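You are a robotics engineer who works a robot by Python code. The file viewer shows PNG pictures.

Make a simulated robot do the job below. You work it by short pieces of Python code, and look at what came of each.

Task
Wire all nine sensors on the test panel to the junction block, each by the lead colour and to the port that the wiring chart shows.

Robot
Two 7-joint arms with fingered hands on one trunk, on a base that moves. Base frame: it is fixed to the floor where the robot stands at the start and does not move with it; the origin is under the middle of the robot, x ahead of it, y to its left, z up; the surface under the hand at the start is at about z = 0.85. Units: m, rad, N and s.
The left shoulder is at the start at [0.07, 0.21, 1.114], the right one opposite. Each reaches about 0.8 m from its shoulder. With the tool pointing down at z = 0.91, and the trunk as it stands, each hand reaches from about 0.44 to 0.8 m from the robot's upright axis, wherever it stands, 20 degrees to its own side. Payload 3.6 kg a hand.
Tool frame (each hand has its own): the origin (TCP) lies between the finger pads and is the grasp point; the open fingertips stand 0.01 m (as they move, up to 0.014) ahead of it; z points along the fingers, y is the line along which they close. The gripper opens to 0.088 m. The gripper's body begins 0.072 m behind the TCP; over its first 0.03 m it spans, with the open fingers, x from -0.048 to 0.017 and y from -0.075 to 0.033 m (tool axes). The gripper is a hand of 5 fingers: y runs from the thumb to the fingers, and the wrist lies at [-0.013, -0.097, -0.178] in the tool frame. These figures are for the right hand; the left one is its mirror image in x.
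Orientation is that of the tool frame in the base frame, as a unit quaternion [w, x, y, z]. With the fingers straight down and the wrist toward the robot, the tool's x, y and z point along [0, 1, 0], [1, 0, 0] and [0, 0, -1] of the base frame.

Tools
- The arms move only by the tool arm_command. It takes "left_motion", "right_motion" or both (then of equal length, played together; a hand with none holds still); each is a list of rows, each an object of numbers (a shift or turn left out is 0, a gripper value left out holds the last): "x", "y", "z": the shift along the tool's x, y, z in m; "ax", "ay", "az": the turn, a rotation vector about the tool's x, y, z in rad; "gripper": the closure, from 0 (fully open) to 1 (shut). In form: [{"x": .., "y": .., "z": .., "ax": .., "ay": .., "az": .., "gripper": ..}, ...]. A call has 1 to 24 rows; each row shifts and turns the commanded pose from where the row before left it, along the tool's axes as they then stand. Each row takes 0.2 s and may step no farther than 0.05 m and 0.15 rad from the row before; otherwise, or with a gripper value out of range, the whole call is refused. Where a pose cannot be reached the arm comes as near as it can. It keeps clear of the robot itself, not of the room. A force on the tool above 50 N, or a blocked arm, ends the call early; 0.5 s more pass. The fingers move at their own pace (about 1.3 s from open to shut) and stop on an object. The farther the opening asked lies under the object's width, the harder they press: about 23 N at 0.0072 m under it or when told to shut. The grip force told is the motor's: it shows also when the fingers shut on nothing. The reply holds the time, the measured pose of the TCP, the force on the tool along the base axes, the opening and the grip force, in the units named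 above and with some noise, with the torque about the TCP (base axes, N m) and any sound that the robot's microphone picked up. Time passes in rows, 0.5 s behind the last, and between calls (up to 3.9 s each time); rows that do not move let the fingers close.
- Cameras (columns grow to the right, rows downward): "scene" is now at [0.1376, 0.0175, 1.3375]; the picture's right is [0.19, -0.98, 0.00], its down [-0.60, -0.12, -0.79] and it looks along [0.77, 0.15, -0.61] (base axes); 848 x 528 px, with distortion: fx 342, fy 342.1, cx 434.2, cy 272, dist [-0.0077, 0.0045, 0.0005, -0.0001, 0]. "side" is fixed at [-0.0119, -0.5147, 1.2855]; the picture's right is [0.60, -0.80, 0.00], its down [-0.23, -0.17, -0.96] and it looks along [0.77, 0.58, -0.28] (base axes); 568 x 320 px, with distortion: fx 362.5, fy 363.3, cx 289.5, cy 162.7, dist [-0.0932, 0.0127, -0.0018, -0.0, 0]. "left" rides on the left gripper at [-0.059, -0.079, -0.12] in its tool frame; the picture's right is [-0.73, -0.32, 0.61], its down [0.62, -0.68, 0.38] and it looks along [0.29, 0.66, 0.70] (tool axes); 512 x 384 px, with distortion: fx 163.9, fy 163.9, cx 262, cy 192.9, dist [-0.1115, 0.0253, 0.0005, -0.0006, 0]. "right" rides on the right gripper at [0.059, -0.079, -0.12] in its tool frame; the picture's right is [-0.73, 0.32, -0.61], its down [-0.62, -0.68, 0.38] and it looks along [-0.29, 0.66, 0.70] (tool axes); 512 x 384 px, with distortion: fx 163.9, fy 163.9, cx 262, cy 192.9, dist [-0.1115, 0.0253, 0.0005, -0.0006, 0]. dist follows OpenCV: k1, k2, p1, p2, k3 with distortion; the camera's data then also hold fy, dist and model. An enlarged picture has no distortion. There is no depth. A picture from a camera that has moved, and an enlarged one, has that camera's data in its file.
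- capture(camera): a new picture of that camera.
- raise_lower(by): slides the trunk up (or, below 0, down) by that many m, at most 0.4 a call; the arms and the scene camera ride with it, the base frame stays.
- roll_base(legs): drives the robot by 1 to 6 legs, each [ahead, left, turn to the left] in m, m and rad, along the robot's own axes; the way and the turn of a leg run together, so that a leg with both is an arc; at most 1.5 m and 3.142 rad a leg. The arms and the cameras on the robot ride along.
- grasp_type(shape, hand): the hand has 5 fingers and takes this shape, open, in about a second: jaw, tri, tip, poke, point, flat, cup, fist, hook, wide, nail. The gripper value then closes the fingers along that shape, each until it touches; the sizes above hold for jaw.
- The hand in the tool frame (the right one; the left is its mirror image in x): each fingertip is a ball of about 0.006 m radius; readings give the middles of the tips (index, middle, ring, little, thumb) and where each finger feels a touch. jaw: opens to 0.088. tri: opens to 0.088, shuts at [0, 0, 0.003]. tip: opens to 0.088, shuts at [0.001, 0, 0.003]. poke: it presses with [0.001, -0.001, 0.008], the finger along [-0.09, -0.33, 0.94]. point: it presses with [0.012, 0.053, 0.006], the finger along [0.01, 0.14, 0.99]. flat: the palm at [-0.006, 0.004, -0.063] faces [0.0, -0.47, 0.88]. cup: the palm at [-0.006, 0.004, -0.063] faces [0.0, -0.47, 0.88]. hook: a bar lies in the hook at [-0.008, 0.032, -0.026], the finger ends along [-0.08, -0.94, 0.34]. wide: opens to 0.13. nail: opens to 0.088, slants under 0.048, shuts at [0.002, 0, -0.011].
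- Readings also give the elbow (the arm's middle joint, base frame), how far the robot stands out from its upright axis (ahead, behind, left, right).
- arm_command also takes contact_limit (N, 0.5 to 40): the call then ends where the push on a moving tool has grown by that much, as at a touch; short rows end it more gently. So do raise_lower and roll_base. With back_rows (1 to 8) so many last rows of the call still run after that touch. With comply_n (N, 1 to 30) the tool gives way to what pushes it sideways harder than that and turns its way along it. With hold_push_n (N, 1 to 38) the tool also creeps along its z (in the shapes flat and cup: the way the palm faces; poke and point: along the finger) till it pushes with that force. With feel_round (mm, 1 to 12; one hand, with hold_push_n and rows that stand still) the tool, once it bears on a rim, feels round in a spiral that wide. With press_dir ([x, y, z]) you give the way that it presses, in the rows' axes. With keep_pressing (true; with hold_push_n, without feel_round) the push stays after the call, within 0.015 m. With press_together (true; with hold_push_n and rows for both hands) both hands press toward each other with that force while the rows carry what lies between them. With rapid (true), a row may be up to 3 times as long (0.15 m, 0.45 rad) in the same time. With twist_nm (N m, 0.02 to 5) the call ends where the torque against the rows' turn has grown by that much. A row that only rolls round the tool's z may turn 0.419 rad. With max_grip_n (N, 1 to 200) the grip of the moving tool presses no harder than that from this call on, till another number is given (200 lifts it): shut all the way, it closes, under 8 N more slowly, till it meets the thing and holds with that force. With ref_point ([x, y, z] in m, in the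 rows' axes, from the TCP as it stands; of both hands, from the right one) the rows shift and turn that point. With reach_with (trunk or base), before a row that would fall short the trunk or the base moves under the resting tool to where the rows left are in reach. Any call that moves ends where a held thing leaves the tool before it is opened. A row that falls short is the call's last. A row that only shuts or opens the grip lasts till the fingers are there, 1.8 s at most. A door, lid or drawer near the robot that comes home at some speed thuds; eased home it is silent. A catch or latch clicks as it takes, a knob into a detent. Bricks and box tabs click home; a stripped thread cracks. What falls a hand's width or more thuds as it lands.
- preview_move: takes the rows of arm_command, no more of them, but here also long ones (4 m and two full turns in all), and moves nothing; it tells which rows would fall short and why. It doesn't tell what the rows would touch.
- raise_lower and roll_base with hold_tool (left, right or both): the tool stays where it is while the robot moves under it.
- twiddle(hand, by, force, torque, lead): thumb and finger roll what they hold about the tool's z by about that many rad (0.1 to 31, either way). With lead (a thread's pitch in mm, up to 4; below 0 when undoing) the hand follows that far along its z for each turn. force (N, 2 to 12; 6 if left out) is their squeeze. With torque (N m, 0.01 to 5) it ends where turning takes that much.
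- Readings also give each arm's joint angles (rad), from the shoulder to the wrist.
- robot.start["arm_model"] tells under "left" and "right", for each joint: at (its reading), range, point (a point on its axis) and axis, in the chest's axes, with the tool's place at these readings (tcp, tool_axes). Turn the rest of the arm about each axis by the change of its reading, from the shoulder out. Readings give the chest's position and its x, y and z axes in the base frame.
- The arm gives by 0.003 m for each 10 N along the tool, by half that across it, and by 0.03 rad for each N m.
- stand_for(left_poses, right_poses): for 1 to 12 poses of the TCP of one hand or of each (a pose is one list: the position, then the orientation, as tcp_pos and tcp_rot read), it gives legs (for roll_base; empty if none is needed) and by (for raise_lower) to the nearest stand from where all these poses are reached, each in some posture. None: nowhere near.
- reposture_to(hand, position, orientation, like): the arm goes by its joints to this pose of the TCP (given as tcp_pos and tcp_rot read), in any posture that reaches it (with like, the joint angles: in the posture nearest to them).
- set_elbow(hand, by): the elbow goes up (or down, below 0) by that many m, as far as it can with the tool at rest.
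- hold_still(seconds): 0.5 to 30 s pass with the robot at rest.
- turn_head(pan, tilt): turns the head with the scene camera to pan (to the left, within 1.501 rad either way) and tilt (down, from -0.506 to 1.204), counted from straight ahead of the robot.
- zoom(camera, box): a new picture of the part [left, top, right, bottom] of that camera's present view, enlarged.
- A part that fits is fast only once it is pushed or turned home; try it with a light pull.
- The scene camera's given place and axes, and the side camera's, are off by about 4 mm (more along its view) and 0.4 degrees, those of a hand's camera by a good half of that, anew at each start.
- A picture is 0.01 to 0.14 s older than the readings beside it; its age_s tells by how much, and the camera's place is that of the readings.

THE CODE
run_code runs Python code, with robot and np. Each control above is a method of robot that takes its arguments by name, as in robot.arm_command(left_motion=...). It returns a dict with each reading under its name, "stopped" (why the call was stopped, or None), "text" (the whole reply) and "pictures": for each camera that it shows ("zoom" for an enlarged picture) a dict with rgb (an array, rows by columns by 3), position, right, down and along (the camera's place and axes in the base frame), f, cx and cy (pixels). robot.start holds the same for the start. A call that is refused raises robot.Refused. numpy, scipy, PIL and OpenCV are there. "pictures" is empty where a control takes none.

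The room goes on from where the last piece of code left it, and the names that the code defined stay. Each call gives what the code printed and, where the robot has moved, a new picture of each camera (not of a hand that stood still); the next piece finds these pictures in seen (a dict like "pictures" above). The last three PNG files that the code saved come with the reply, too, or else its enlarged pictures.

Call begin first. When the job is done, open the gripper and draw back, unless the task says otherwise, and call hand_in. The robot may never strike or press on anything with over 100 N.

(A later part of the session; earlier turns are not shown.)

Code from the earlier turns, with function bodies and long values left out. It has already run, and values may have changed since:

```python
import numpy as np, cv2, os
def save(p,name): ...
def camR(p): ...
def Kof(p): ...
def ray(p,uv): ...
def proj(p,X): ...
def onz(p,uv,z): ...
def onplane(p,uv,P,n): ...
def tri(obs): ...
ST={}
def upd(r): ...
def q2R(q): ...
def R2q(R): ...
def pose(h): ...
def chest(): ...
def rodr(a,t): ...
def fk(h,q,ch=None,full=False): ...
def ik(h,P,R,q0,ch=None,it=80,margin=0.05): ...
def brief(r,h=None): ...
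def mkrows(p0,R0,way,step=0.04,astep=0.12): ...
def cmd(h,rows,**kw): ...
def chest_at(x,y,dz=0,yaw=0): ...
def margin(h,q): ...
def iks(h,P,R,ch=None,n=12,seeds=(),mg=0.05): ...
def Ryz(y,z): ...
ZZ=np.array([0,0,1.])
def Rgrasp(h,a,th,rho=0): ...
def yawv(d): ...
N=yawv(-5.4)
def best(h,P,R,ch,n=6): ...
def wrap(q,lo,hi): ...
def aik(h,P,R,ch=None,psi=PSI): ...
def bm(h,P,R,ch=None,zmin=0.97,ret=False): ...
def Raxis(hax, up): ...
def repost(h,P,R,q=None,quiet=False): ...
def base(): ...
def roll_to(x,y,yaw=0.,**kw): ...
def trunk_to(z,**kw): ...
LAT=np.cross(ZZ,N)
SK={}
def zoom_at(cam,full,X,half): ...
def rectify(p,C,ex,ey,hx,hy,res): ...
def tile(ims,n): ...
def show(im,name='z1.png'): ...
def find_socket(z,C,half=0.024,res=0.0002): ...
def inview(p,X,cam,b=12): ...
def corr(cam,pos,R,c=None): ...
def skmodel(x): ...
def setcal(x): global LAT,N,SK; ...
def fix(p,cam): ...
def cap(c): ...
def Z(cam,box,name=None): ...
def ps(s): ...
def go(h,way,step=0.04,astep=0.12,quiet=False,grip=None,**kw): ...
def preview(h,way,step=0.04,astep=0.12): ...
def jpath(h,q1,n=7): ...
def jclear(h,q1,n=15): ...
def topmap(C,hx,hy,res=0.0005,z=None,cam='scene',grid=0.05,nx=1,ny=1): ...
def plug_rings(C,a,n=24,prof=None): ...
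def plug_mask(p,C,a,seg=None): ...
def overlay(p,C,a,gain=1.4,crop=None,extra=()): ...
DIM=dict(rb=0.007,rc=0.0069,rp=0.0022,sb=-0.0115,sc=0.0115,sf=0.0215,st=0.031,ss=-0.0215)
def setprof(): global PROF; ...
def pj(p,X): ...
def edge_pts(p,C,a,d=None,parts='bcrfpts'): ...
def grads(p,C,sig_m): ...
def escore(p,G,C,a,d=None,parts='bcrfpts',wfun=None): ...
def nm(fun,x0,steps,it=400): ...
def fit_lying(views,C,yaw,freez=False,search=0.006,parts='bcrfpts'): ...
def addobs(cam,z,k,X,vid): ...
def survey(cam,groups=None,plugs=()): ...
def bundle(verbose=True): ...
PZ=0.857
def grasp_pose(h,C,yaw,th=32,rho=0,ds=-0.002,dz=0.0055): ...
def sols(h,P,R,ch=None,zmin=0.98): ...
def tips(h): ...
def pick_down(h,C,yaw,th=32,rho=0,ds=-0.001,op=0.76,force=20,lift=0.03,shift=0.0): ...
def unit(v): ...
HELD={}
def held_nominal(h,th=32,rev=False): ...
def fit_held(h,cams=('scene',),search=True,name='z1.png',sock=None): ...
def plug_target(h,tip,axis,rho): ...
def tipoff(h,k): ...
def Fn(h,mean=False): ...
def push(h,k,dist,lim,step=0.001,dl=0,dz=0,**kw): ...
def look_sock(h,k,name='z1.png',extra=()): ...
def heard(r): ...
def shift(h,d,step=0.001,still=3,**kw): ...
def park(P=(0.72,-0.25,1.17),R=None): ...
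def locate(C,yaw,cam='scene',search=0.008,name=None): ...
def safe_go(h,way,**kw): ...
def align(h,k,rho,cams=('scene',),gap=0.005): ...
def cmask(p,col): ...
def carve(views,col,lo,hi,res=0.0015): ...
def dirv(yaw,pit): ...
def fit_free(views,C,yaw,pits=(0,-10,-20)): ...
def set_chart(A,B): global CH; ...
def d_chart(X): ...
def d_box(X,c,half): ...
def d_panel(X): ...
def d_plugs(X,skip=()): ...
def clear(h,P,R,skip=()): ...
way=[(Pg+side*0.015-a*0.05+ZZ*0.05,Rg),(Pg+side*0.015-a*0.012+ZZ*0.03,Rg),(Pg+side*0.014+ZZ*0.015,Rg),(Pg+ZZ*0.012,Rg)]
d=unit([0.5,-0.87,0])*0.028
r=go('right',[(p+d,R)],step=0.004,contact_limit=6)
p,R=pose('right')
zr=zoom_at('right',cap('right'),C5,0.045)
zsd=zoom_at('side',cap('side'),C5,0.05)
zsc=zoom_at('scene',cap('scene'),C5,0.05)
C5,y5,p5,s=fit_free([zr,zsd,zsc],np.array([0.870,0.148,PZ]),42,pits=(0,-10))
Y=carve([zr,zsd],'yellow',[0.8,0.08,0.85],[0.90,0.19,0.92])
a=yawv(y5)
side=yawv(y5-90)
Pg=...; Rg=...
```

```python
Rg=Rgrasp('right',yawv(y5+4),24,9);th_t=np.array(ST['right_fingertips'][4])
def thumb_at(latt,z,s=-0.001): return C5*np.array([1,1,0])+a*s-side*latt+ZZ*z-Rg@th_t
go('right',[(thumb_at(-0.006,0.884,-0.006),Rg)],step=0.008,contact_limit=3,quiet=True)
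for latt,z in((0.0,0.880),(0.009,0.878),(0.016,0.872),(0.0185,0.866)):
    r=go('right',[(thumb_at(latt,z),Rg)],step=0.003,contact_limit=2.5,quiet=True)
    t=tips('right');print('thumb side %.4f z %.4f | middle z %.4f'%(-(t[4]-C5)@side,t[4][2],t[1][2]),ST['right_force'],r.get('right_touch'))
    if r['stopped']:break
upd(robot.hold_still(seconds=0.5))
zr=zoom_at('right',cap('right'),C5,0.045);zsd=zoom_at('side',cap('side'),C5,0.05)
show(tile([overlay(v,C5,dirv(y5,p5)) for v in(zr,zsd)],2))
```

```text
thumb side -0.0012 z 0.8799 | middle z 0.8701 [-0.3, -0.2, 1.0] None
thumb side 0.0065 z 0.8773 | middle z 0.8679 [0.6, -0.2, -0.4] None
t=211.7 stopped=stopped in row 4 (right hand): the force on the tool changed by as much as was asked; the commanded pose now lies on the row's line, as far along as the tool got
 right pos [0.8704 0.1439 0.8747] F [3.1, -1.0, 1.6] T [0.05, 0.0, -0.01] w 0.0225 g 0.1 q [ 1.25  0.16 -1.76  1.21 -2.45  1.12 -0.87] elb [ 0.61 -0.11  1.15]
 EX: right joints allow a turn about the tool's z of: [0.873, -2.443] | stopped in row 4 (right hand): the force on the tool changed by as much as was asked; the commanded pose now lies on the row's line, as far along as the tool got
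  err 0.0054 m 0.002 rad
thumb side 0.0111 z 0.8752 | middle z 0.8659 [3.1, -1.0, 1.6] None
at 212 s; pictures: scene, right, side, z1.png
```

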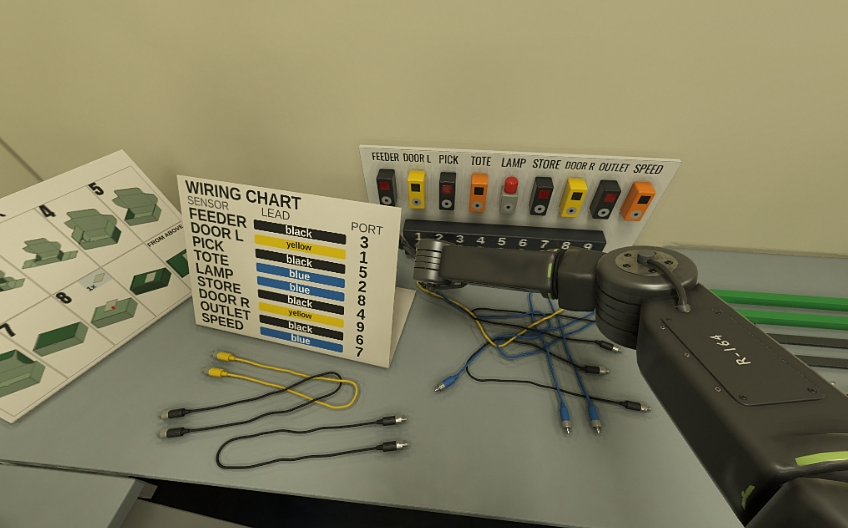

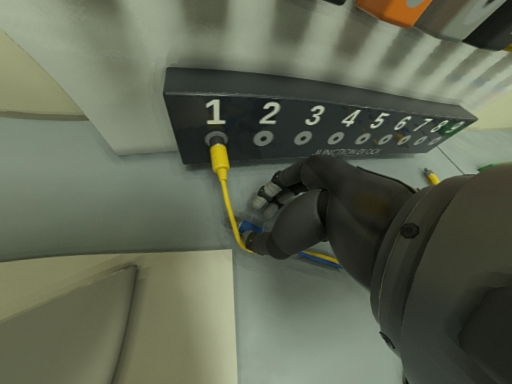

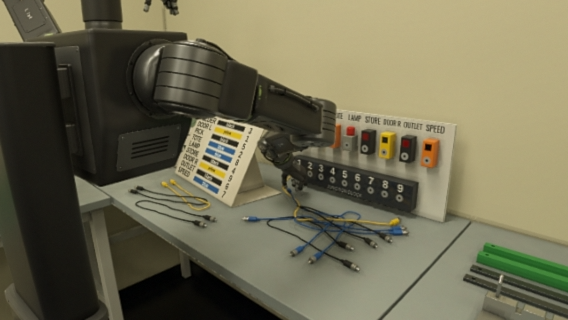

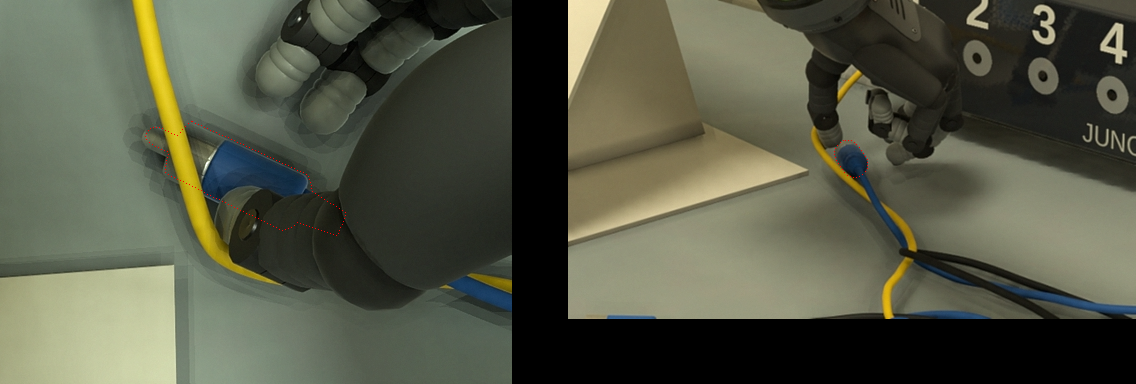

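```python
for latt,z in((0.015,0.872),(0.017,0.868),(0.018,0.865)):
    p,R=pose('right');r=cmd('right',mkrows(p,R,[(thumb_at(latt,z,0.001),Rg)],0.002),contact_limit=3)
    t=tips('right');print('thumb side %.4f z %.4f | middle z %.4f'%(-(t[4]-C5)@side,t[4][2],t[1][2]),ST['right_force'],r.get('right_touch'),heard(r))
    if np.linalg.norm(ST['right_force'])>6 or t[1][2]<0.858:break
upd(robot.hold_still(seconds=0.5))
zr=zoom_at('right',cap('right'),[C5,SK['1']],0.02);zsd=zoom_at('side',cap('side'),C5,0.05)
show(tile([overlay(v,C5,dirv(y5,p5)) for v in(zr,zsd)],2))
```

```text
thumb side 0.0140 z 0.8724 | middle z 0.8624 [5.1, -0.1, 2.8] None []
thumb side 0.0149 z 0.8707 | middle z 0.8594 [6.5, -0.7, 4.4] [None, None, None, None, [-0.0016, -0.0128, 0.0068]] []
at 217 s; pictures: scene, right, side, z1.png
```

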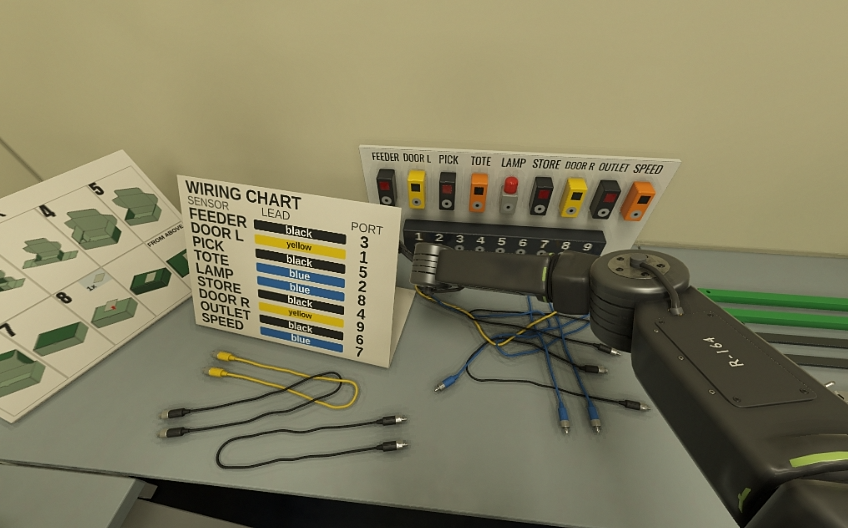

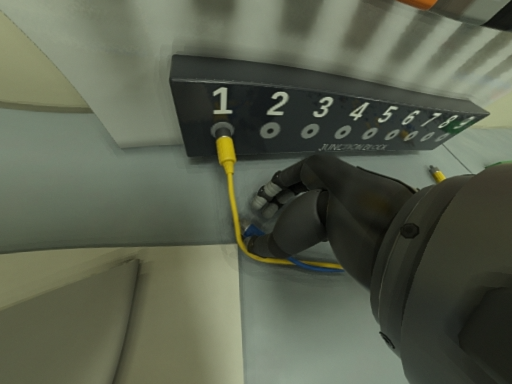

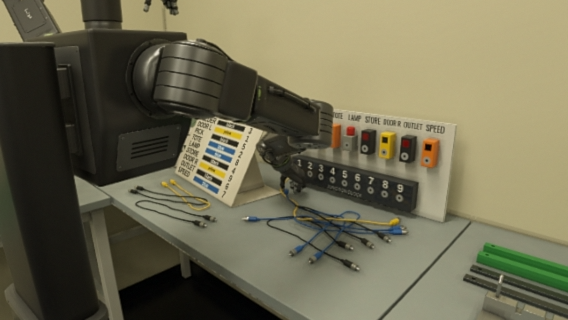

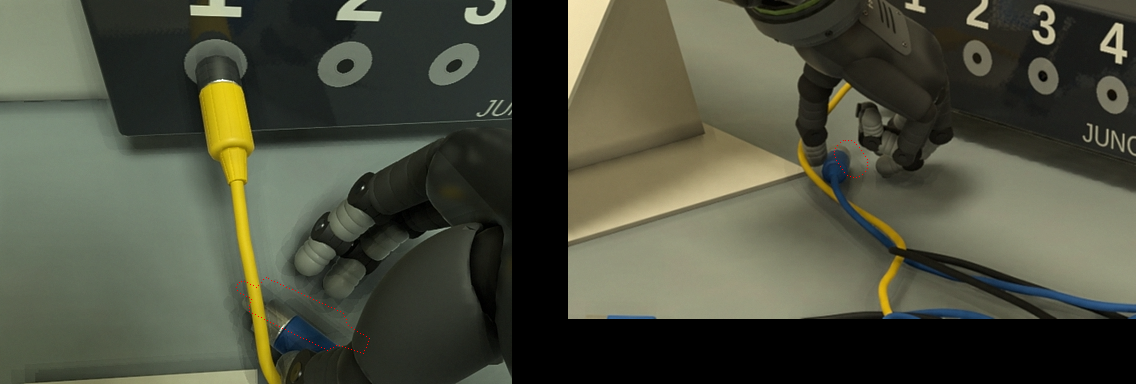

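```python
print(ST['right_force'],tips('right')[[0,1,4]])
R2=Rgrasp('right',yawv(y5+6),22,-4);tt=tips('right')[4]
T2=np.r_[(tt+side*0.026-a*0.006)[:2],0.8605];P2=T2-R2@th_t
print(clear('right',P2,R2),(P2+np.array(ST['right_fingertips'])@R2.T)[[0,1,4],2])
r=go('right',[(P2,R2)],step=0.003,contact_limit=4);print(r.get('right_touch'),tips('right')[[0,1,4]])
upd(robot.hold_still(seconds=0.5))
zr=zoom_at('right',cap('right'),pose('right')[0],0.045);zsd=zoom_at('side',cap('side'),C5,0.05)
show(tile([overlay(v,C5,dirv(y5,p5)) for v in(zr,zsd)],2))
```

```text
[5.3, -0.1, 4.1] [[0.8898 0.1441 0.8643]
 [0.88   0.1335 0.8593]
 [0.8576 0.1614 0.8692]]
chart 0.017(3) panel 0.024(8) plugs 0.040(7) table 0.020(10) [0.8636 0.8593 0.8606]
t=219.2 stopped=None
 right pos [0.8827 0.1266 0.8626] F [-0.1, 0.4, -0.5] T [-0.04, 0.03, -0.01] w 0.0245 g 0.0 q [ 1.24  0.12 -1.87  1.17 -2.64  1.16 -0.82] elb [ 0.61 -0.09  1.14]
 EX: right joints allow a turn about the tool's z of: [1.047, -0.524]
  err 0.0027 m 0.003 rad
None [[0.9025 0.122  0.8626]
 [0.8938 0.1102 0.8582]
 [0.8696 0.1382 0.8594]]
at 220 s; pictures: scene, right, side, z1.png
```

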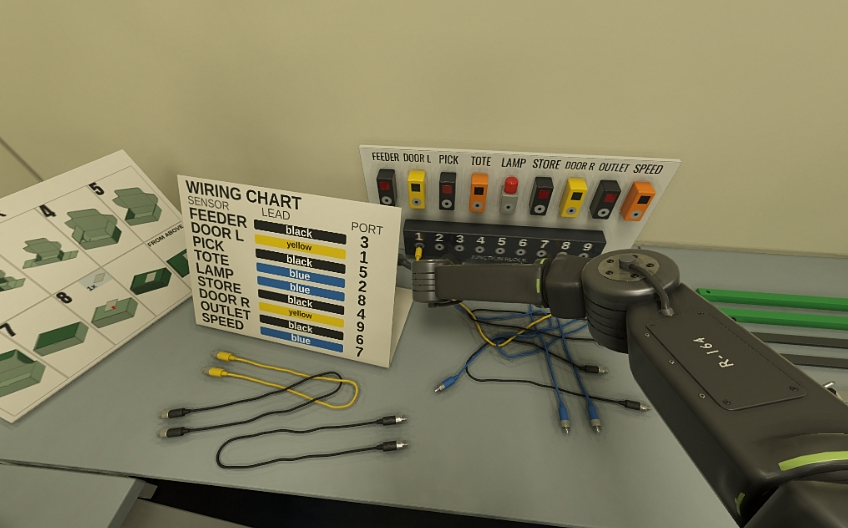

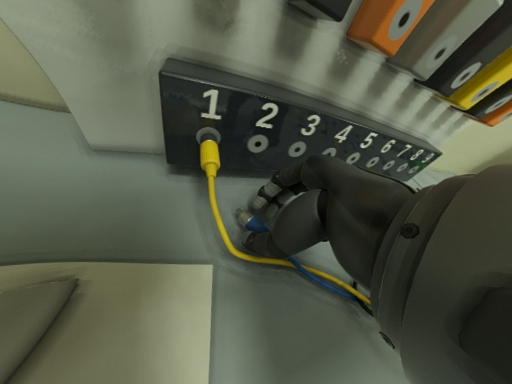

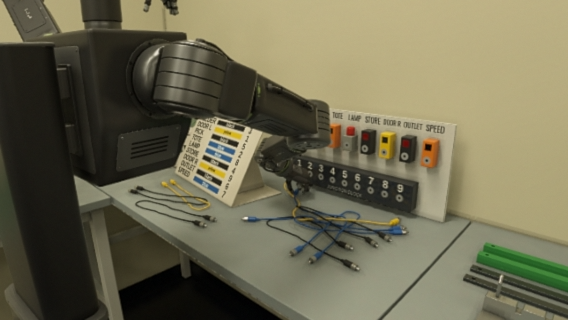

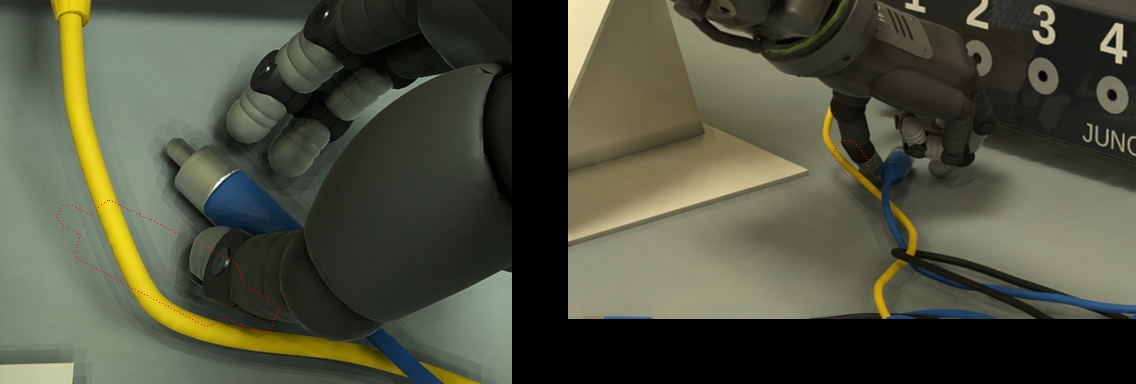

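```python
C5,y5,p5,s=fit_free([zr,zsd],np.array([0.882,0.126,PZ]),28,pits=(0,-10));print(C5,y5,p5,s)
im0=overlay(zr,C5,dirv(y5,p5));im1=overlay(zsd,C5,dirv(y5,p5),crop=0.04)
p,R=pose('right');print('plug in tool',R.T@(C5-p),R.T@dirv(y5,p5))
Rg=Rgrasp('right',yawv(y5+10),22,-3);Pg=C5-yawv(y5)*0.001-Rg@np.array([0,0,0.003]);Pg[2]=p[2]
print(clear('right',Pg,Rg),ps(sols('right',Pg,Rg)))
show(tile([im0,im1],2))
```

```text
[0.8777 0.1284 0.8573] 26.640870309528754 -4.711686417863169 42.854330324532995
plug in tool [-0.0035 -0.0055  0.004 ] [0.803  0.3985 0.4431]
chart -0.011(3) panel 0.039(8) plugs 0.041(7) table 0.019(10) [ 1.5 -0.1 -2.3  1.1  1.  -1.1  2.7] m0.26 psi125 | [ 1.5 -0.1 -2.3  1.1 -2.2  1.1 -0.5] m0.26 psi125
at 220 s; pictures: z1.png
```

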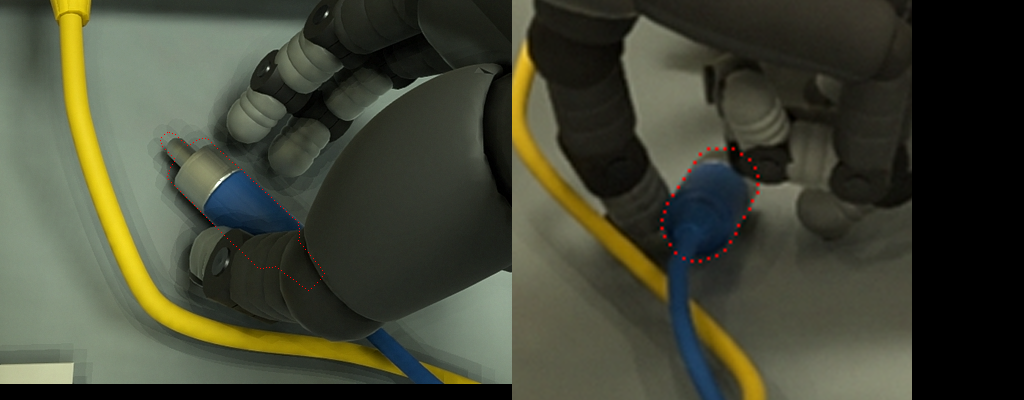

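```python
p,R=pose('right');aa=yawv(y5+22)
r=go('right',[(p-aa*0.004+np.cross(ZZ,aa)*0.002,R)],step=0.002,contact_limit=3,quiet=True)
p,R=pose('right');r=cmd('right',mkrows(p,R,[(p-ZZ*0.004,R)],0.001),contact_limit=1.5);print(tips('right')[[0,1,4],2],ST['right_force'])
def gstate(h,r=None):
    print('w %.4f g %.1f F'%(ST[h+'_width'],ST[h+'_gripper_force']),ST[h+'_force'],'tips',[ST[h+'_fingertips'][i] for i in(0,1,4)],'touch',None if r is None or not r.get(h+'_touch') else [r[h+'_touch'][i] for i in(0,1,4)])
r=cmd('right',[{'gripper':1.0},{},{},{}],max_grip_n=6);gstate('right',r)
z1=zoom_at('right',cap('right'),pose('right')[0],0.04)
r=cmd('right',[{'gripper':1.0},{},{},{}],max_grip_n=16);gstate('right',r)
p,R=pose('right');r=go('right',[(p+ZZ*0.015-aa*0.005,R)],step=0.004,quiet=True);gstate('right',r)
z2=zoom_at('right',cap('right'),pose('right')[0],0.04)
show(np.hstack([np.clip(z['rgb']*1.5,0,255).astype(np.uint8) for z in(z1,z2)]))
```

```text
[0.8625 0.8581 0.8593] [-0.3, -0.2, -0.4]
w 0.0120 g 5.9 F [-0.8, -0.3, 1.3] tips [[0.0065, 0.0102, 0.0036], [-0.007, 0.0065, 0.0033], [0.0012, -0.0142, 0.0016]] touch [[0.0065, 0.0066, 0.0048], [-0.007, 0.0023, 0.0062], [-0.0004, -0.0105, 0.002]]
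w 0.0080 g 12.6 F [-0.8, -1.3, 1.7] tips [[0.0068, 0.0089, 0.0025], [-0.0048, 0.0053, 0.0036], [0.0014, -0.0125, 0.0019]] touch [[0.0072, 0.0057, 0.0047], [-0.0038, 0.0029, 0.0033], [-0.0004, -0.0087, 0.0017]]
w 0.0085 g 11.4 F [-0.2, 1.2, 0.3] tips [[0.0073, 0.0074, 0.0033], [-0.0072, 0.0059, 0.0033], [0.0014, -0.0125, 0.0019]] touch [[0.0061, 0.0046, 0.0049], [-0.0069, 0.0024, 0.0022], [0.0007, -0.0093, 0.0031]]
at 227 s; pictures: scene, right, side, z1.png
```

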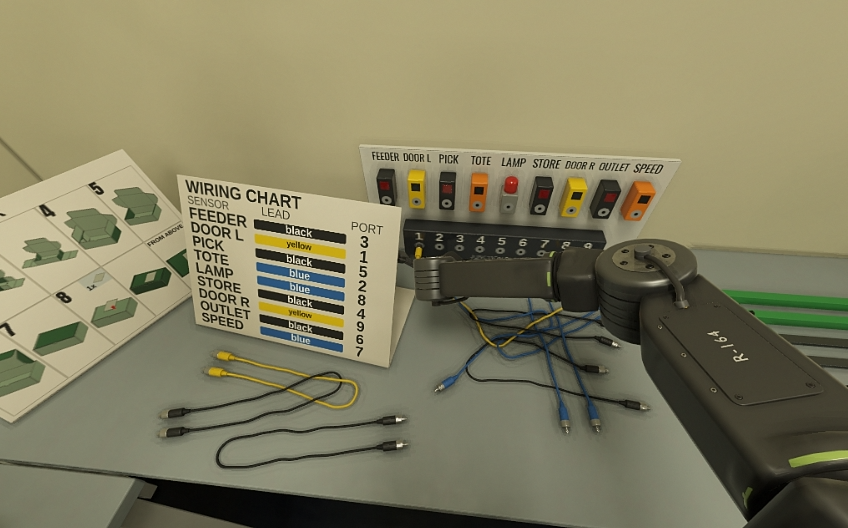

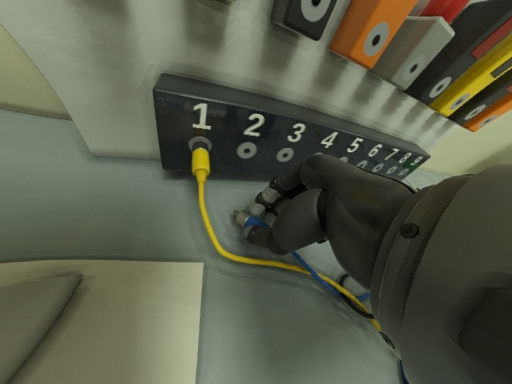

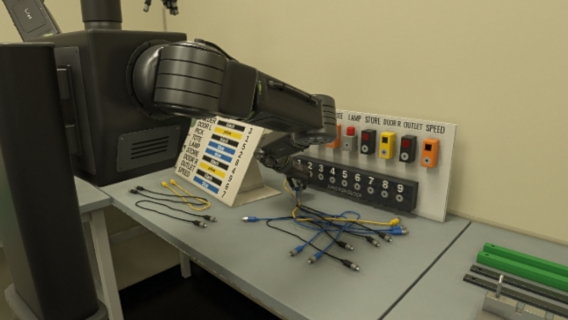

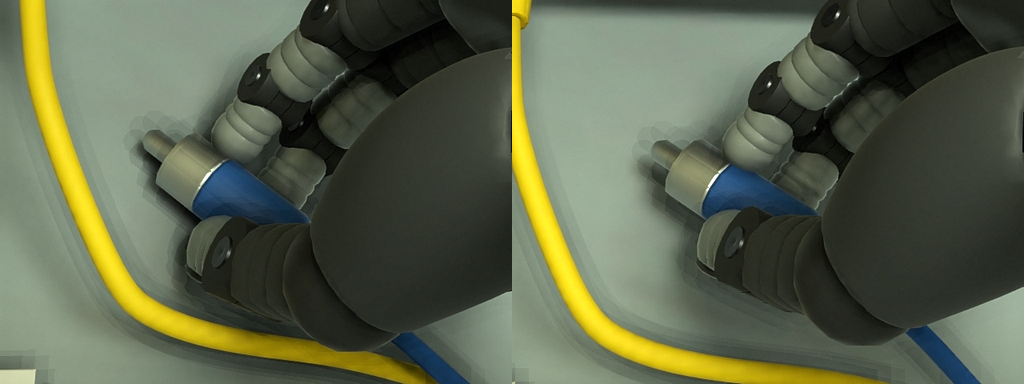

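```python
def held_nominal(h,th=32,rev=False):
    sg=(1 if h=='right' else -1)*(-1 if rev else 1);t=np.radians(th)
    ft=np.array(ST[h+'_fingertips']);fi=(ft[0]+ft[1])/2 if ST[h+'_shape']=='tri' else ft[0];c=(fi+ft[4])/2
    a=np.array([sg*np.cos(t),0,np.sin(t)]);HELD[h]=(c-0.001*a,a)
def fit_held(h,cams=('scene',),search=True,name='z1.png',sock=None,verbose=True):
    r=upd(robot.hold_still(seconds=0.5));p,R=pose(h);c0,a0=HELD[h]
    ft=np.array(ST[h+'_fingertips']);fi=(ft[0]+ft[1])/2 if ST[h+'_shape']=='tri' else ft[0];mid=(fi+ft[4])/2;ln=unit(fi-ft[4])
    Cw=p+R@c0;aw=R@a0
    pts=[Cw+aw*0.01]+([SK[sock]] if sock else [])
    vs=[zoom_at(c,cap(c),pts,0.03) for c in(h,)+tuple(cams)]
    d=c0-mid;c0=mid+a0*(d@a0)
    e1=unit(np.cross([0,1,0],a0));e2=np.cross(a0,e1)
    def mk(x):
        a=unit(a0+e1*x[3]+e2*x[4]);return c0+a0*x[0]+e1*x[1]+e2*x[2],a
    def obj(sig):
        Gs=[grads(v,Cw,sig) for v in vs]
        def f(x):
            c,a=mk(x);s=sum(escore(v,G,p+R@c,R@a,None,'crfpt' if i==0 else 'bcrfpts') for i,(v,G) in enumerate(zip(vs,Gs)))
            d=c-mid;d=d-a*(d@a)
            return -s+0.5*((d@ln)/0.0012)**2+0.5*((d@np.cross(a,ln))/0.002)**2+0.5*((a@ln)/0.1)**2
        return f
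    f1=obj(0.0007);f2=obj(0.00025)
    starts=[np.zeros(5)]
    rg=(np.arange(-0.008,0.0081,0.001),np.arange(-0.45,0.46,0.05),(-0.24,-0.16,-0.08,0,0.08,0.16,0.24)) if search else (np.arange(-0.003,0.0031,0.001),np.arange(-0.1,0.11,0.05),(-0.06,0,0.06))
    cand=sorted(((f1(x),tuple(x)) for x in([ds,0,0,t1,t2] for ds in rg[0] for t1 in rg[1] for t2 in rg[2])))
    starts+=[np.array(c[1]) for c in cand[:(6 if search else 2)]]
    best=None
    for x in starts:
        x,_=nm(f1,x,[0.001,0.001,0.001,0.04,0.04]);x,v=nm(f2,x,[0.0004]*3+[0.015]*2,600)
        if best is None or v<best[1]: best=(x,v)
    c,a=mk(best[0]);HELD[h]=(c,a);Cw=p+R@c;aw=R@a
    sc_=[round(escore(v,grads(v,Cw,0.00025),Cw,aw),1) for v in vs]
    out=dict(score=sc_,tilt=np.degrees(np.arctan2(a[2],abs(a[0]))),side=np.degrees(np.arcsin(a[1])))
    s='held c %s tilt %.1f side %.1f scores %s w %.4f g %.1f F %s'%(c,out['tilt'],out['side'],sc_,ST[h+'_width'],ST[h+'_gripper_force'],Fn(h,True))
    ex=[]
    if sock:
        offs=[]
        for v in vs:
            X,q,_=find_socket(v,SK[sock],0.012)
            if X is not None and q>0.85: offs.append('%s(%.1f,%.1f)'%(v['cam'],1000*(X-SK[sock])@LAT,1000*(X-SK[sock])[2]))
        d=Cw+aw*DIM['st']-SK[sock];s+='\n   tip-socket mm: along %.1f lat %.1f z %.1f; axis lat %.1f up %.1f deg; socket seen %s'%(1000*d@N,1000*d@LAT,1000*d[2],np.degrees(aw@LAT),np.degrees(aw[2]),' '.join(offs))
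        ex=[SK[sock]]
    if verbose: print(s)
    out['im']=tile([overlay(v,Cw,aw,crop=0.04,extra=ex) for v in vs],len(vs))
    if name: show(out['im'],name)
    return out
held_nominal('right',28);p,R=pose('right')
P2,R2=plug_target('right',SK['2']-N*0.03-LAT*0.01+ZZ*0.005,N,60);print(clear('right',P2,R2))
Rm=Rgrasp('right',yawv(40),24,20)
r=safe_go('right',[(p+np.array([-0.005,-0.015,0.025]),Rm),(P2,R2)],step=0.015,astep=0.1);gstate('right',r)
o=fit_held('right',sock='2')
```

```text
chart 0.100(4) panel 0.050(0) plugs 0.074(7) table 0.030(9)
t=230.4 stopped=None
 right pos [0.879  0.1121 0.9101] F [0.2, 0.2, -0.5] T [0.01, 0.01, 0.03] w 0.0082 g 11.6 q [ 1.08  0.4  -1.39  1.36 -2.21  0.98 -0.09] elb [ 0.59 -0.18  1.12]
 EX: right joints allow a turn about the tool's z of: [5.411, -0.698]
  err 0.0016 m 0.004 rad
w 0.0082 g 11.6 F [0.2, 0.2, -0.5] tips [[0.0064, 0.0073, 0.0029], [-0.0081, 0.0071, 0.0043], [-0.002, -0.013, 0.0013]] touch [[0.0051, 0.0032, 0.0048], [-0.0073, 0.0032, 0.0032], [-0.0025, -0.01, 0.0031]]
held c [-0.0045 -0.0015  0.002 ] tilt 43.1 side 5.1 scores [35.5, 19.2] w 0.0074 g 11.1 F [-0.4 -0.1 -0.5]
   tip-socket mm: along -35.1 lat -3.3 z -2.1; axis lat 10.6 up -11.7 deg; socket seen right(1.3,-1.3) scene(0.1,-0.0)
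at 233 s; pictures: scene, right, side, z1.png
```

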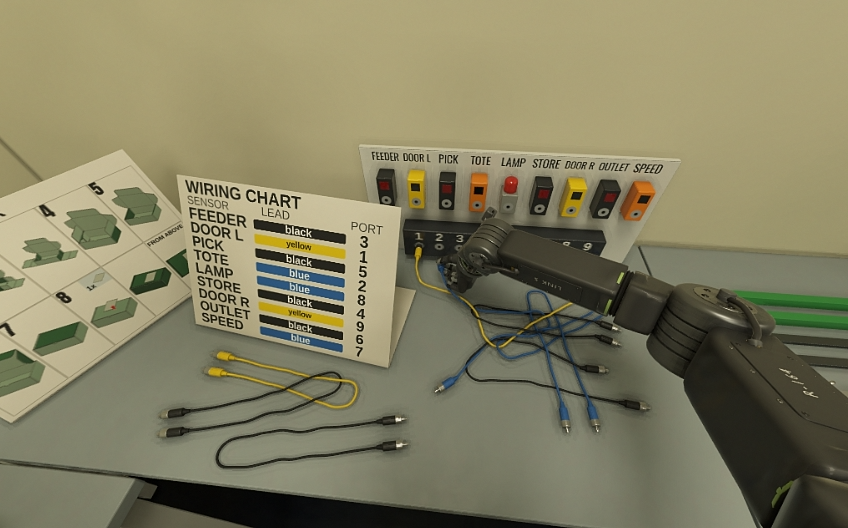

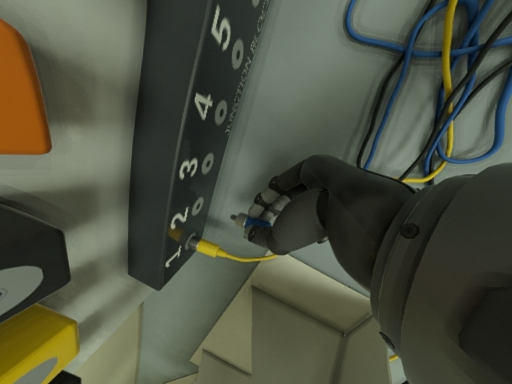

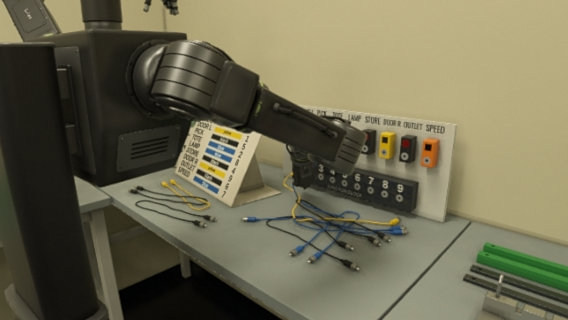

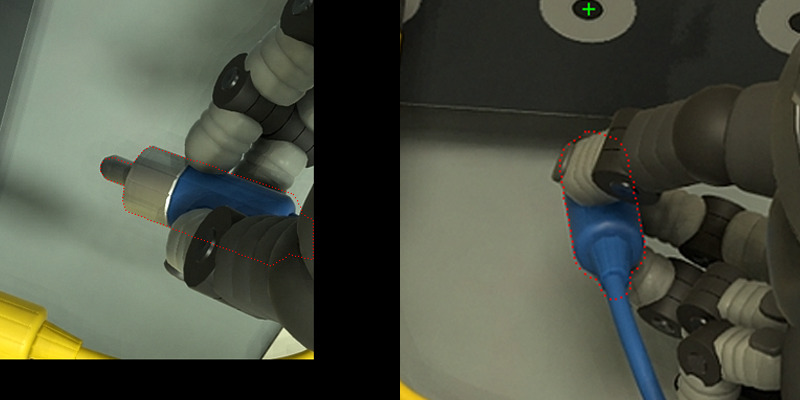

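```python
def holding(h): return ST[h+'_width']>0.004 and ST[h+'_gripper_force']>3
def align(h,k,rho,cams=('scene',),gap=0.005,first=True):
    if first:
        P,R=plug_target(h,SK[k]-N*0.016,N,rho);r=go(h,[(P,R)],step=0.012,quiet=True)
        if r['stopped']: return False
        o=fit_held(h,cams,sock=k)
        if o['score'][0]<20: return False
    P,R=plug_target(h,SK[k]-N*gap-ZZ*0.0005,N,rho)
    print(clear(h,P+N*(gap+0.011),R))
    r=go(h,[(P,R)],step=0.005,astep=0.06,contact_limit=4,quiet=True)
    if r['stopped']: return False
    o=fit_held(h,cams,sock=k,search=False);return o['score'][0]>20
def enter(h,k):
    d=tipoff(h,k);r=push(h,k,-d[0]+0.008,5,dl=-d[1],dz=-d[2]-0.0005)
    return tipoff(h,k)[0]>0.002 or bool(heard(r))
def seat(h,k,fmax=21):
    snap=False
    for i in range(9):
        r=shift(h,N*0.0025,still=2);F=Fn(h,True)
        print('  seat',np.round(tipoff(h,k)*1000,1),F,'w',ST[h+'_width'],'g',ST[h+'_gripper_force'],heard(r),r['stopped'] or '')
        if any('snap' in s for s in heard(r)): return True
        if F[0]<-fmax or r['stopped'] or tipoff(h,k)[0]>0.016: break
    return False
if align('right','2',60):
    if enter('right','2'): print('snap',seat('right','2'))
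    look_sock('right','2','z2.png')
```

```text
held c [-0.0045 -0.0019 -0.0003] tilt 51.7 side 5.8 scores [25.8, 14.5] w 0.0055 g 10.7 F [-0.6 -0.6 -0.4]
   tip-socket mm: along -18.8 lat 3.9 z -2.3; axis lat 7.1 up -4.8 deg; socket seen right(1.0,-2.3) scene(-0.0,-0.1)
chart 0.062(3) panel 0.023(8) plugs 0.044(10) table 0.016(10)
held c [-0.0005 -0.0022  0.0005] tilt 51.7 side -0.4 scores [13.8, 16.5] w 0.0055 g 11.2 F [-0.2 -0.  -0.1]
   tip-socket mm: along -1.8 lat -1.0 z 4.0; axis lat 3.2 up 5.3 deg; socket seen right(1.0,-1.8) scene(0.0,0.1)
at 241 s; pictures: scene, right, side, z1.png
```

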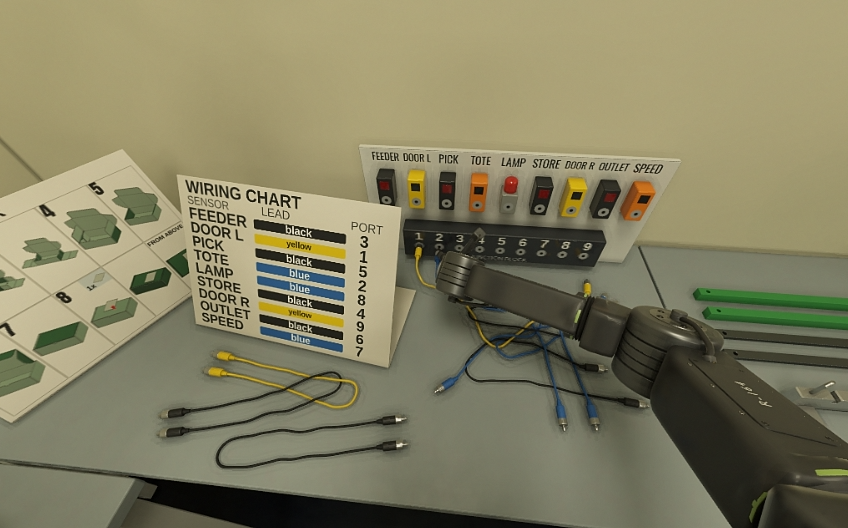

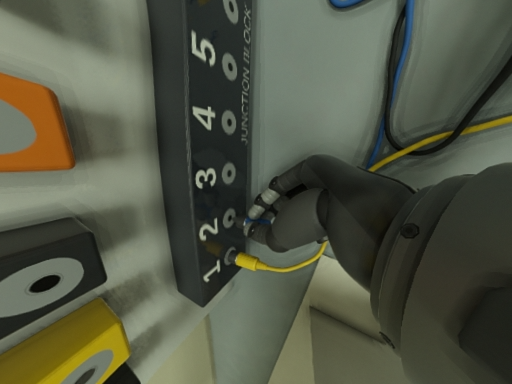

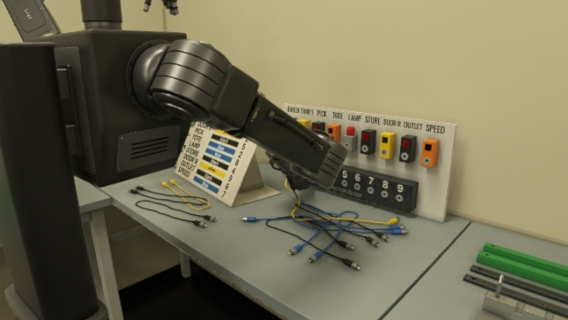

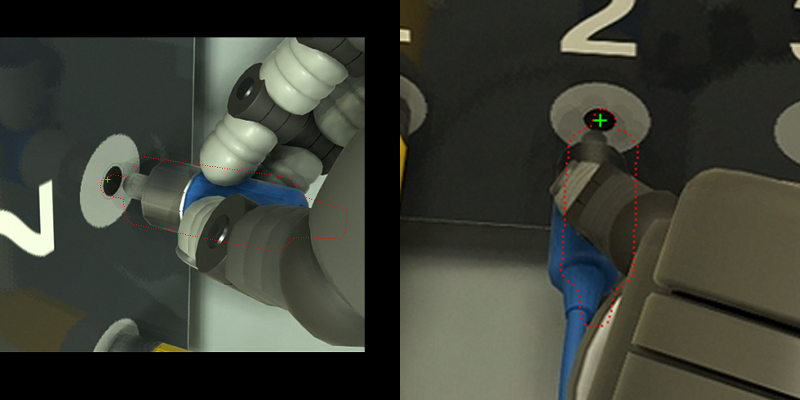

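```python
p,R=pose('right');shift('right',-N*0.008,step=0.008,still=0,max_grip_n=8)
c,a=HELD['right'];t=np.radians(60);HELD['right']=(np.array([-0.003,-0.002,-0.001]),np.array([np.cos(t),0.08,np.sin(t)])/np.hypot(1,0.08))
o=fit_held('right',sock='2');print(ST['right_fingertips'])
if o['score'][0]>24 and sum(o['score'])>40:
    P,R=plug_target('right',SK['2']-N*0.003-ZZ*0.0005,N,60);print(clear('right',P+N*0.014,R))
    p0,R0=pose('right');rows=mkrows(p0,R0,[(P,R),(P+N*0.008,R)],0.004,0.08)
    r=cmd('right',rows,contact_limit=5);print(tipoff('right','2'),Fn('right'),r['stopped'],heard(r))
    look_sock('right','2','z2.png')
```

```text
held c [-0.0029 -0.0037  0.002 ] tilt 52.3 side 5.2 scores [25.7, 13.9] w 0.0015 g 5.6 F [ 0.1 -0.3  0.1]
   tip-socket mm: along -11.6 lat 0.1 z 1.3; axis lat 0.9 up 0.1 deg; socket seen right(1.5,-0.7) scene(0.0,-0.0)
[[0.0068, 0.0044, 0.0031], [-0.0065, 0.0085, 0.0055], [-0.0212, -0.0044, -0.0553], [-0.0307, -0.0052, -0.0597], [0.0021, -0.0116, 0.0034]]
at 242 s; pictures: scene, right, side, z1.png
```

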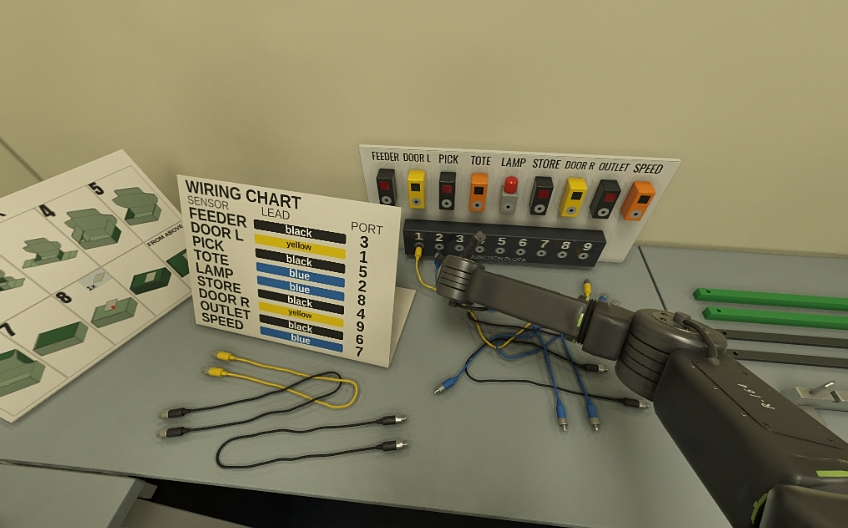

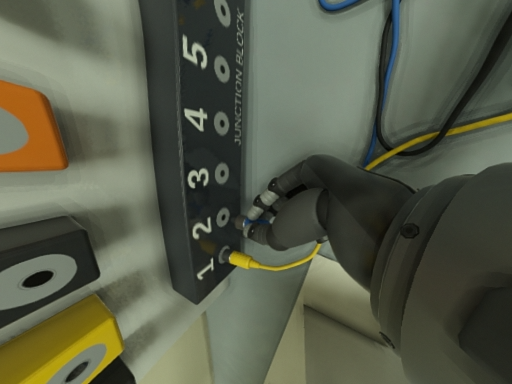

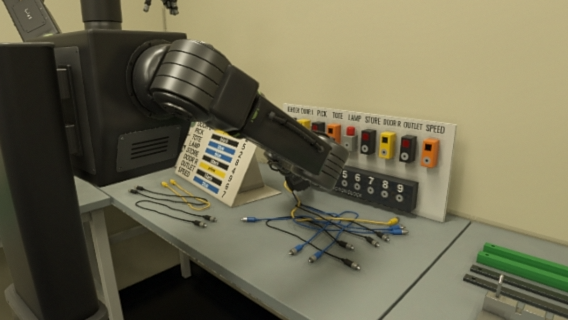

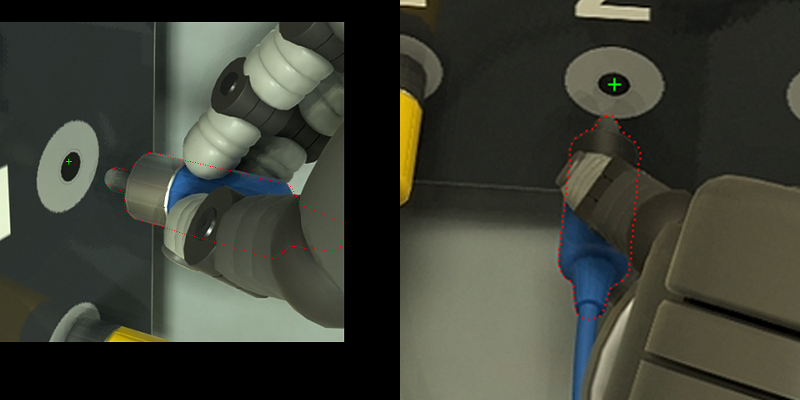

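```python
p0,R0=pose('right');d=tipoff('right','2')
p1=p0+N*(-d[0]-0.002)-LAT*(d[1]-0.0005)-ZZ*(d[2]+0.0003)
r=cmd('right',mkrows(p0,R0,[(p1,R0),(p1+N*0.008,R0)],0.004),contact_limit=5);print(tipoff('right','2'),Fn('right'),r['stopped'],heard(r));gstate('right',r)
ims=[look_sock('right','2',None)]
if tipoff('right','2')[0]>0.002:
    r=shift('right',N*0.008,step=0.002,still=1,max_grip_n=20);print(tipoff('right','2'),Fn('right'),r['stopped'],heard(r));gstate('right',r)
    ims.append(look_sock('right','2',None))
show(tile(ims,2))
```

```text
[ 0.0003  0.0011 -0.0022] [-2.3 -0.8  0.2] stopped in row 5 (right hand): the force on the tool changed by as much as was asked; the commanded pose now lies on the row's line, as far along as the tool got []
w 0.0009 g 7.3 F [-2.4, -0.6, 0.2] tips [[0.0061, 0.0028, 0.0022], [-0.0065, 0.0085, 0.0055], [0.0013, -0.0118, 0.0025]] touch [[0.0027, 0.0021, 0.0048], [-0.0056, 0.0048, 0.0042], [0.0001, -0.008, 0.0039]]
at 244 s; pictures: scene, right, side, z1.png
```

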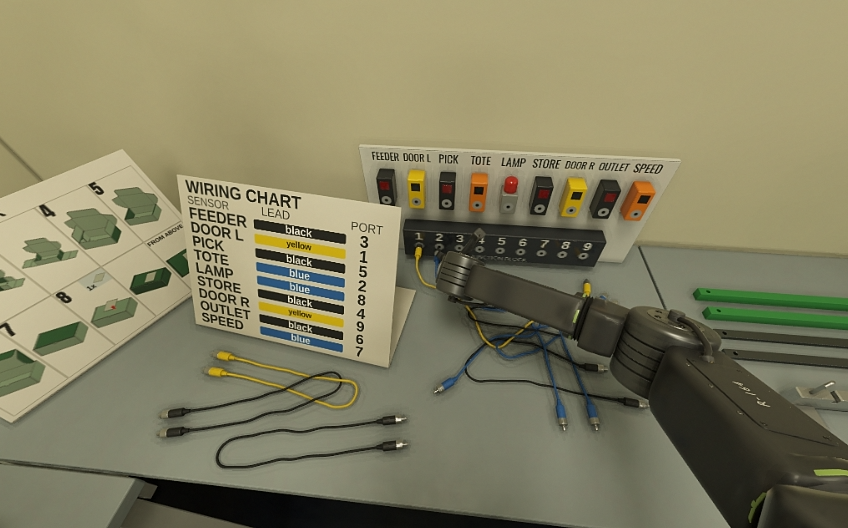

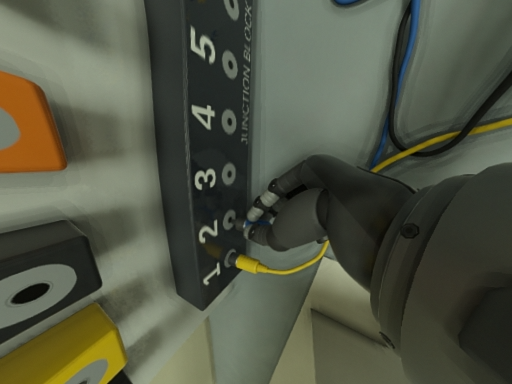

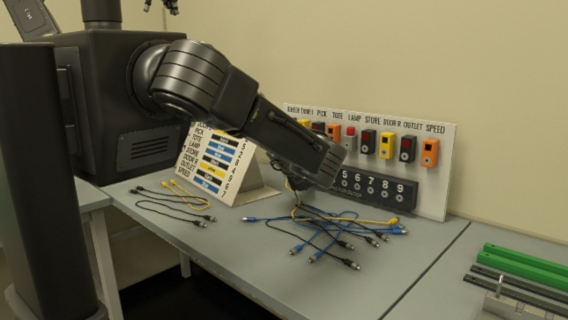

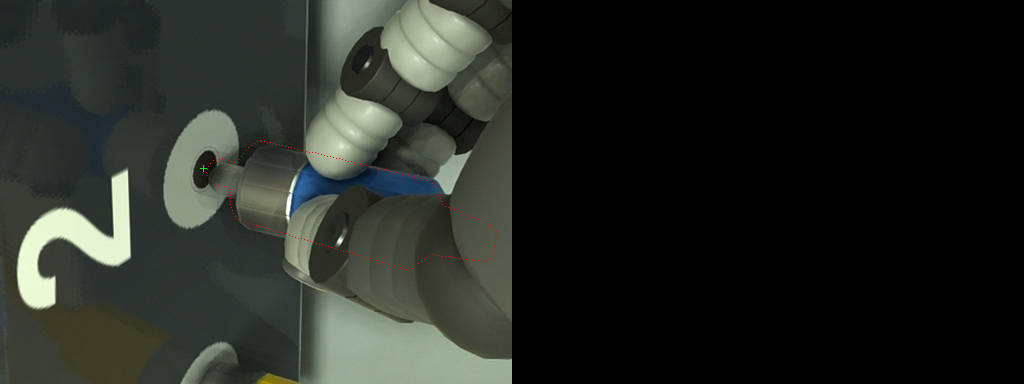

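```python
p0,R0=pose('right');c,a=HELD['right']
Rd=Rgrasp('right',yawv(30),45,5);Pd=np.array([0.875,0.06,0.868])
print(clear('right',Pd,Rd),ps(sols('right',Pd,Rd)))
r=go('right',[(p0-N*0.02-LAT*0.01,R0),(Pd+ZZ*0.012,Rd)],step=0.02,astep=0.14,max_grip_n=7);gstate('right',r)
p,R=pose('right');r=cmd('right',mkrows(p,R,[(Pd-ZZ*0.012,Rd)],0.003),contact_limit=1.5);gstate('right',r);print(tips('right')[[0,1,4],2])
r=cmd('right',[{'gripper':0.72},{},{}]);print(heard(r))
p,R=pose('right');go('right',[(p+ZZ*0.03,R),(np.array([0.83,-0.04,0.99]),R)],step=0.015,quiet=True)
upd(robot.grasp_type(shape='tip',hand='right'));cmd('right',[{'gripper':0.73},{},{},{}]);upd(robot.hold_still(seconds=0.5))
zr=zoom_at('right',cap('right'),Pd,0.05);zsd=zoom_at('side',cap('side'),Pd,0.05);zsc=zoom_at('scene',cap('scene'),Pd,0.05)
C5,y5,p5,s=fit_free([zr,zsd,zsc],np.r_[Pd[:2],PZ],30,pits=(0,-10));print(C5,y5,p5,s)
show(tile([overlay(v,C5,dirv(y5,p5),crop=0.06) for v in(zr,zsc,zsd)],3))
```

```text
chart 0.075(0) panel 0.044(8) plugs 0.098(7) table 0.002(10) [ 0.5  0.1 -0.7  1.4 -0.4 -1.2  2.1] m0.26 psi25 | [ 1.5  0.2 -2.3  1.4 -2.6  1.1  0.2] m0.22 psi125
t=246.6 stopped=None
 right pos [0.8737 0.0614 0.8807] F [-0.1, -0.5, 0.2] T [0.01, 0.01, 0.02] w 0.0001 g 5.2 q [ 1.34  0.32 -2.05  1.47 -2.77  1.2  -0.03] elb [ 0.61 -0.16  1.17]
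 EX: right joints allow a turn about the tool's z of: [6.283, -0.349]
  err 0.0020 m 0.009 rad
w 0.0001 g 5.2 F [-0.1, -0.5, 0.2] tips [[0.0072, 0.0032, 0.0024], [-0.0066, 0.0065, 0.0059], [0.0033, -0.0123, 0.0027]] touch [[0.0033, 0.0009, 0.0045], [-0.0051, 0.0039, 0.0062], [0.0007, -0.0083, 0.0037]]
w 0.0001 g 5.5 F [-0.1, -0.1, 1.1] tips [[0.0068, 0.0034, 0.0027], [-0.0062, 0.0072, 0.0058], [0.0016, -0.0123, 0.0031]] touch [[0.0028, 0.0004, 0.0056], [-0.0045, 0.0046, 0.0071], [0.0002, -0.0081, 0.0036]]
[0.869  0.8573 0.8664]
[]
[0.8741 0.0678 0.86  ] -11.697956566203706 -8.54523642279273 107.16101109260674
at 258 s; pictures: scene, right, side, z1.png
```

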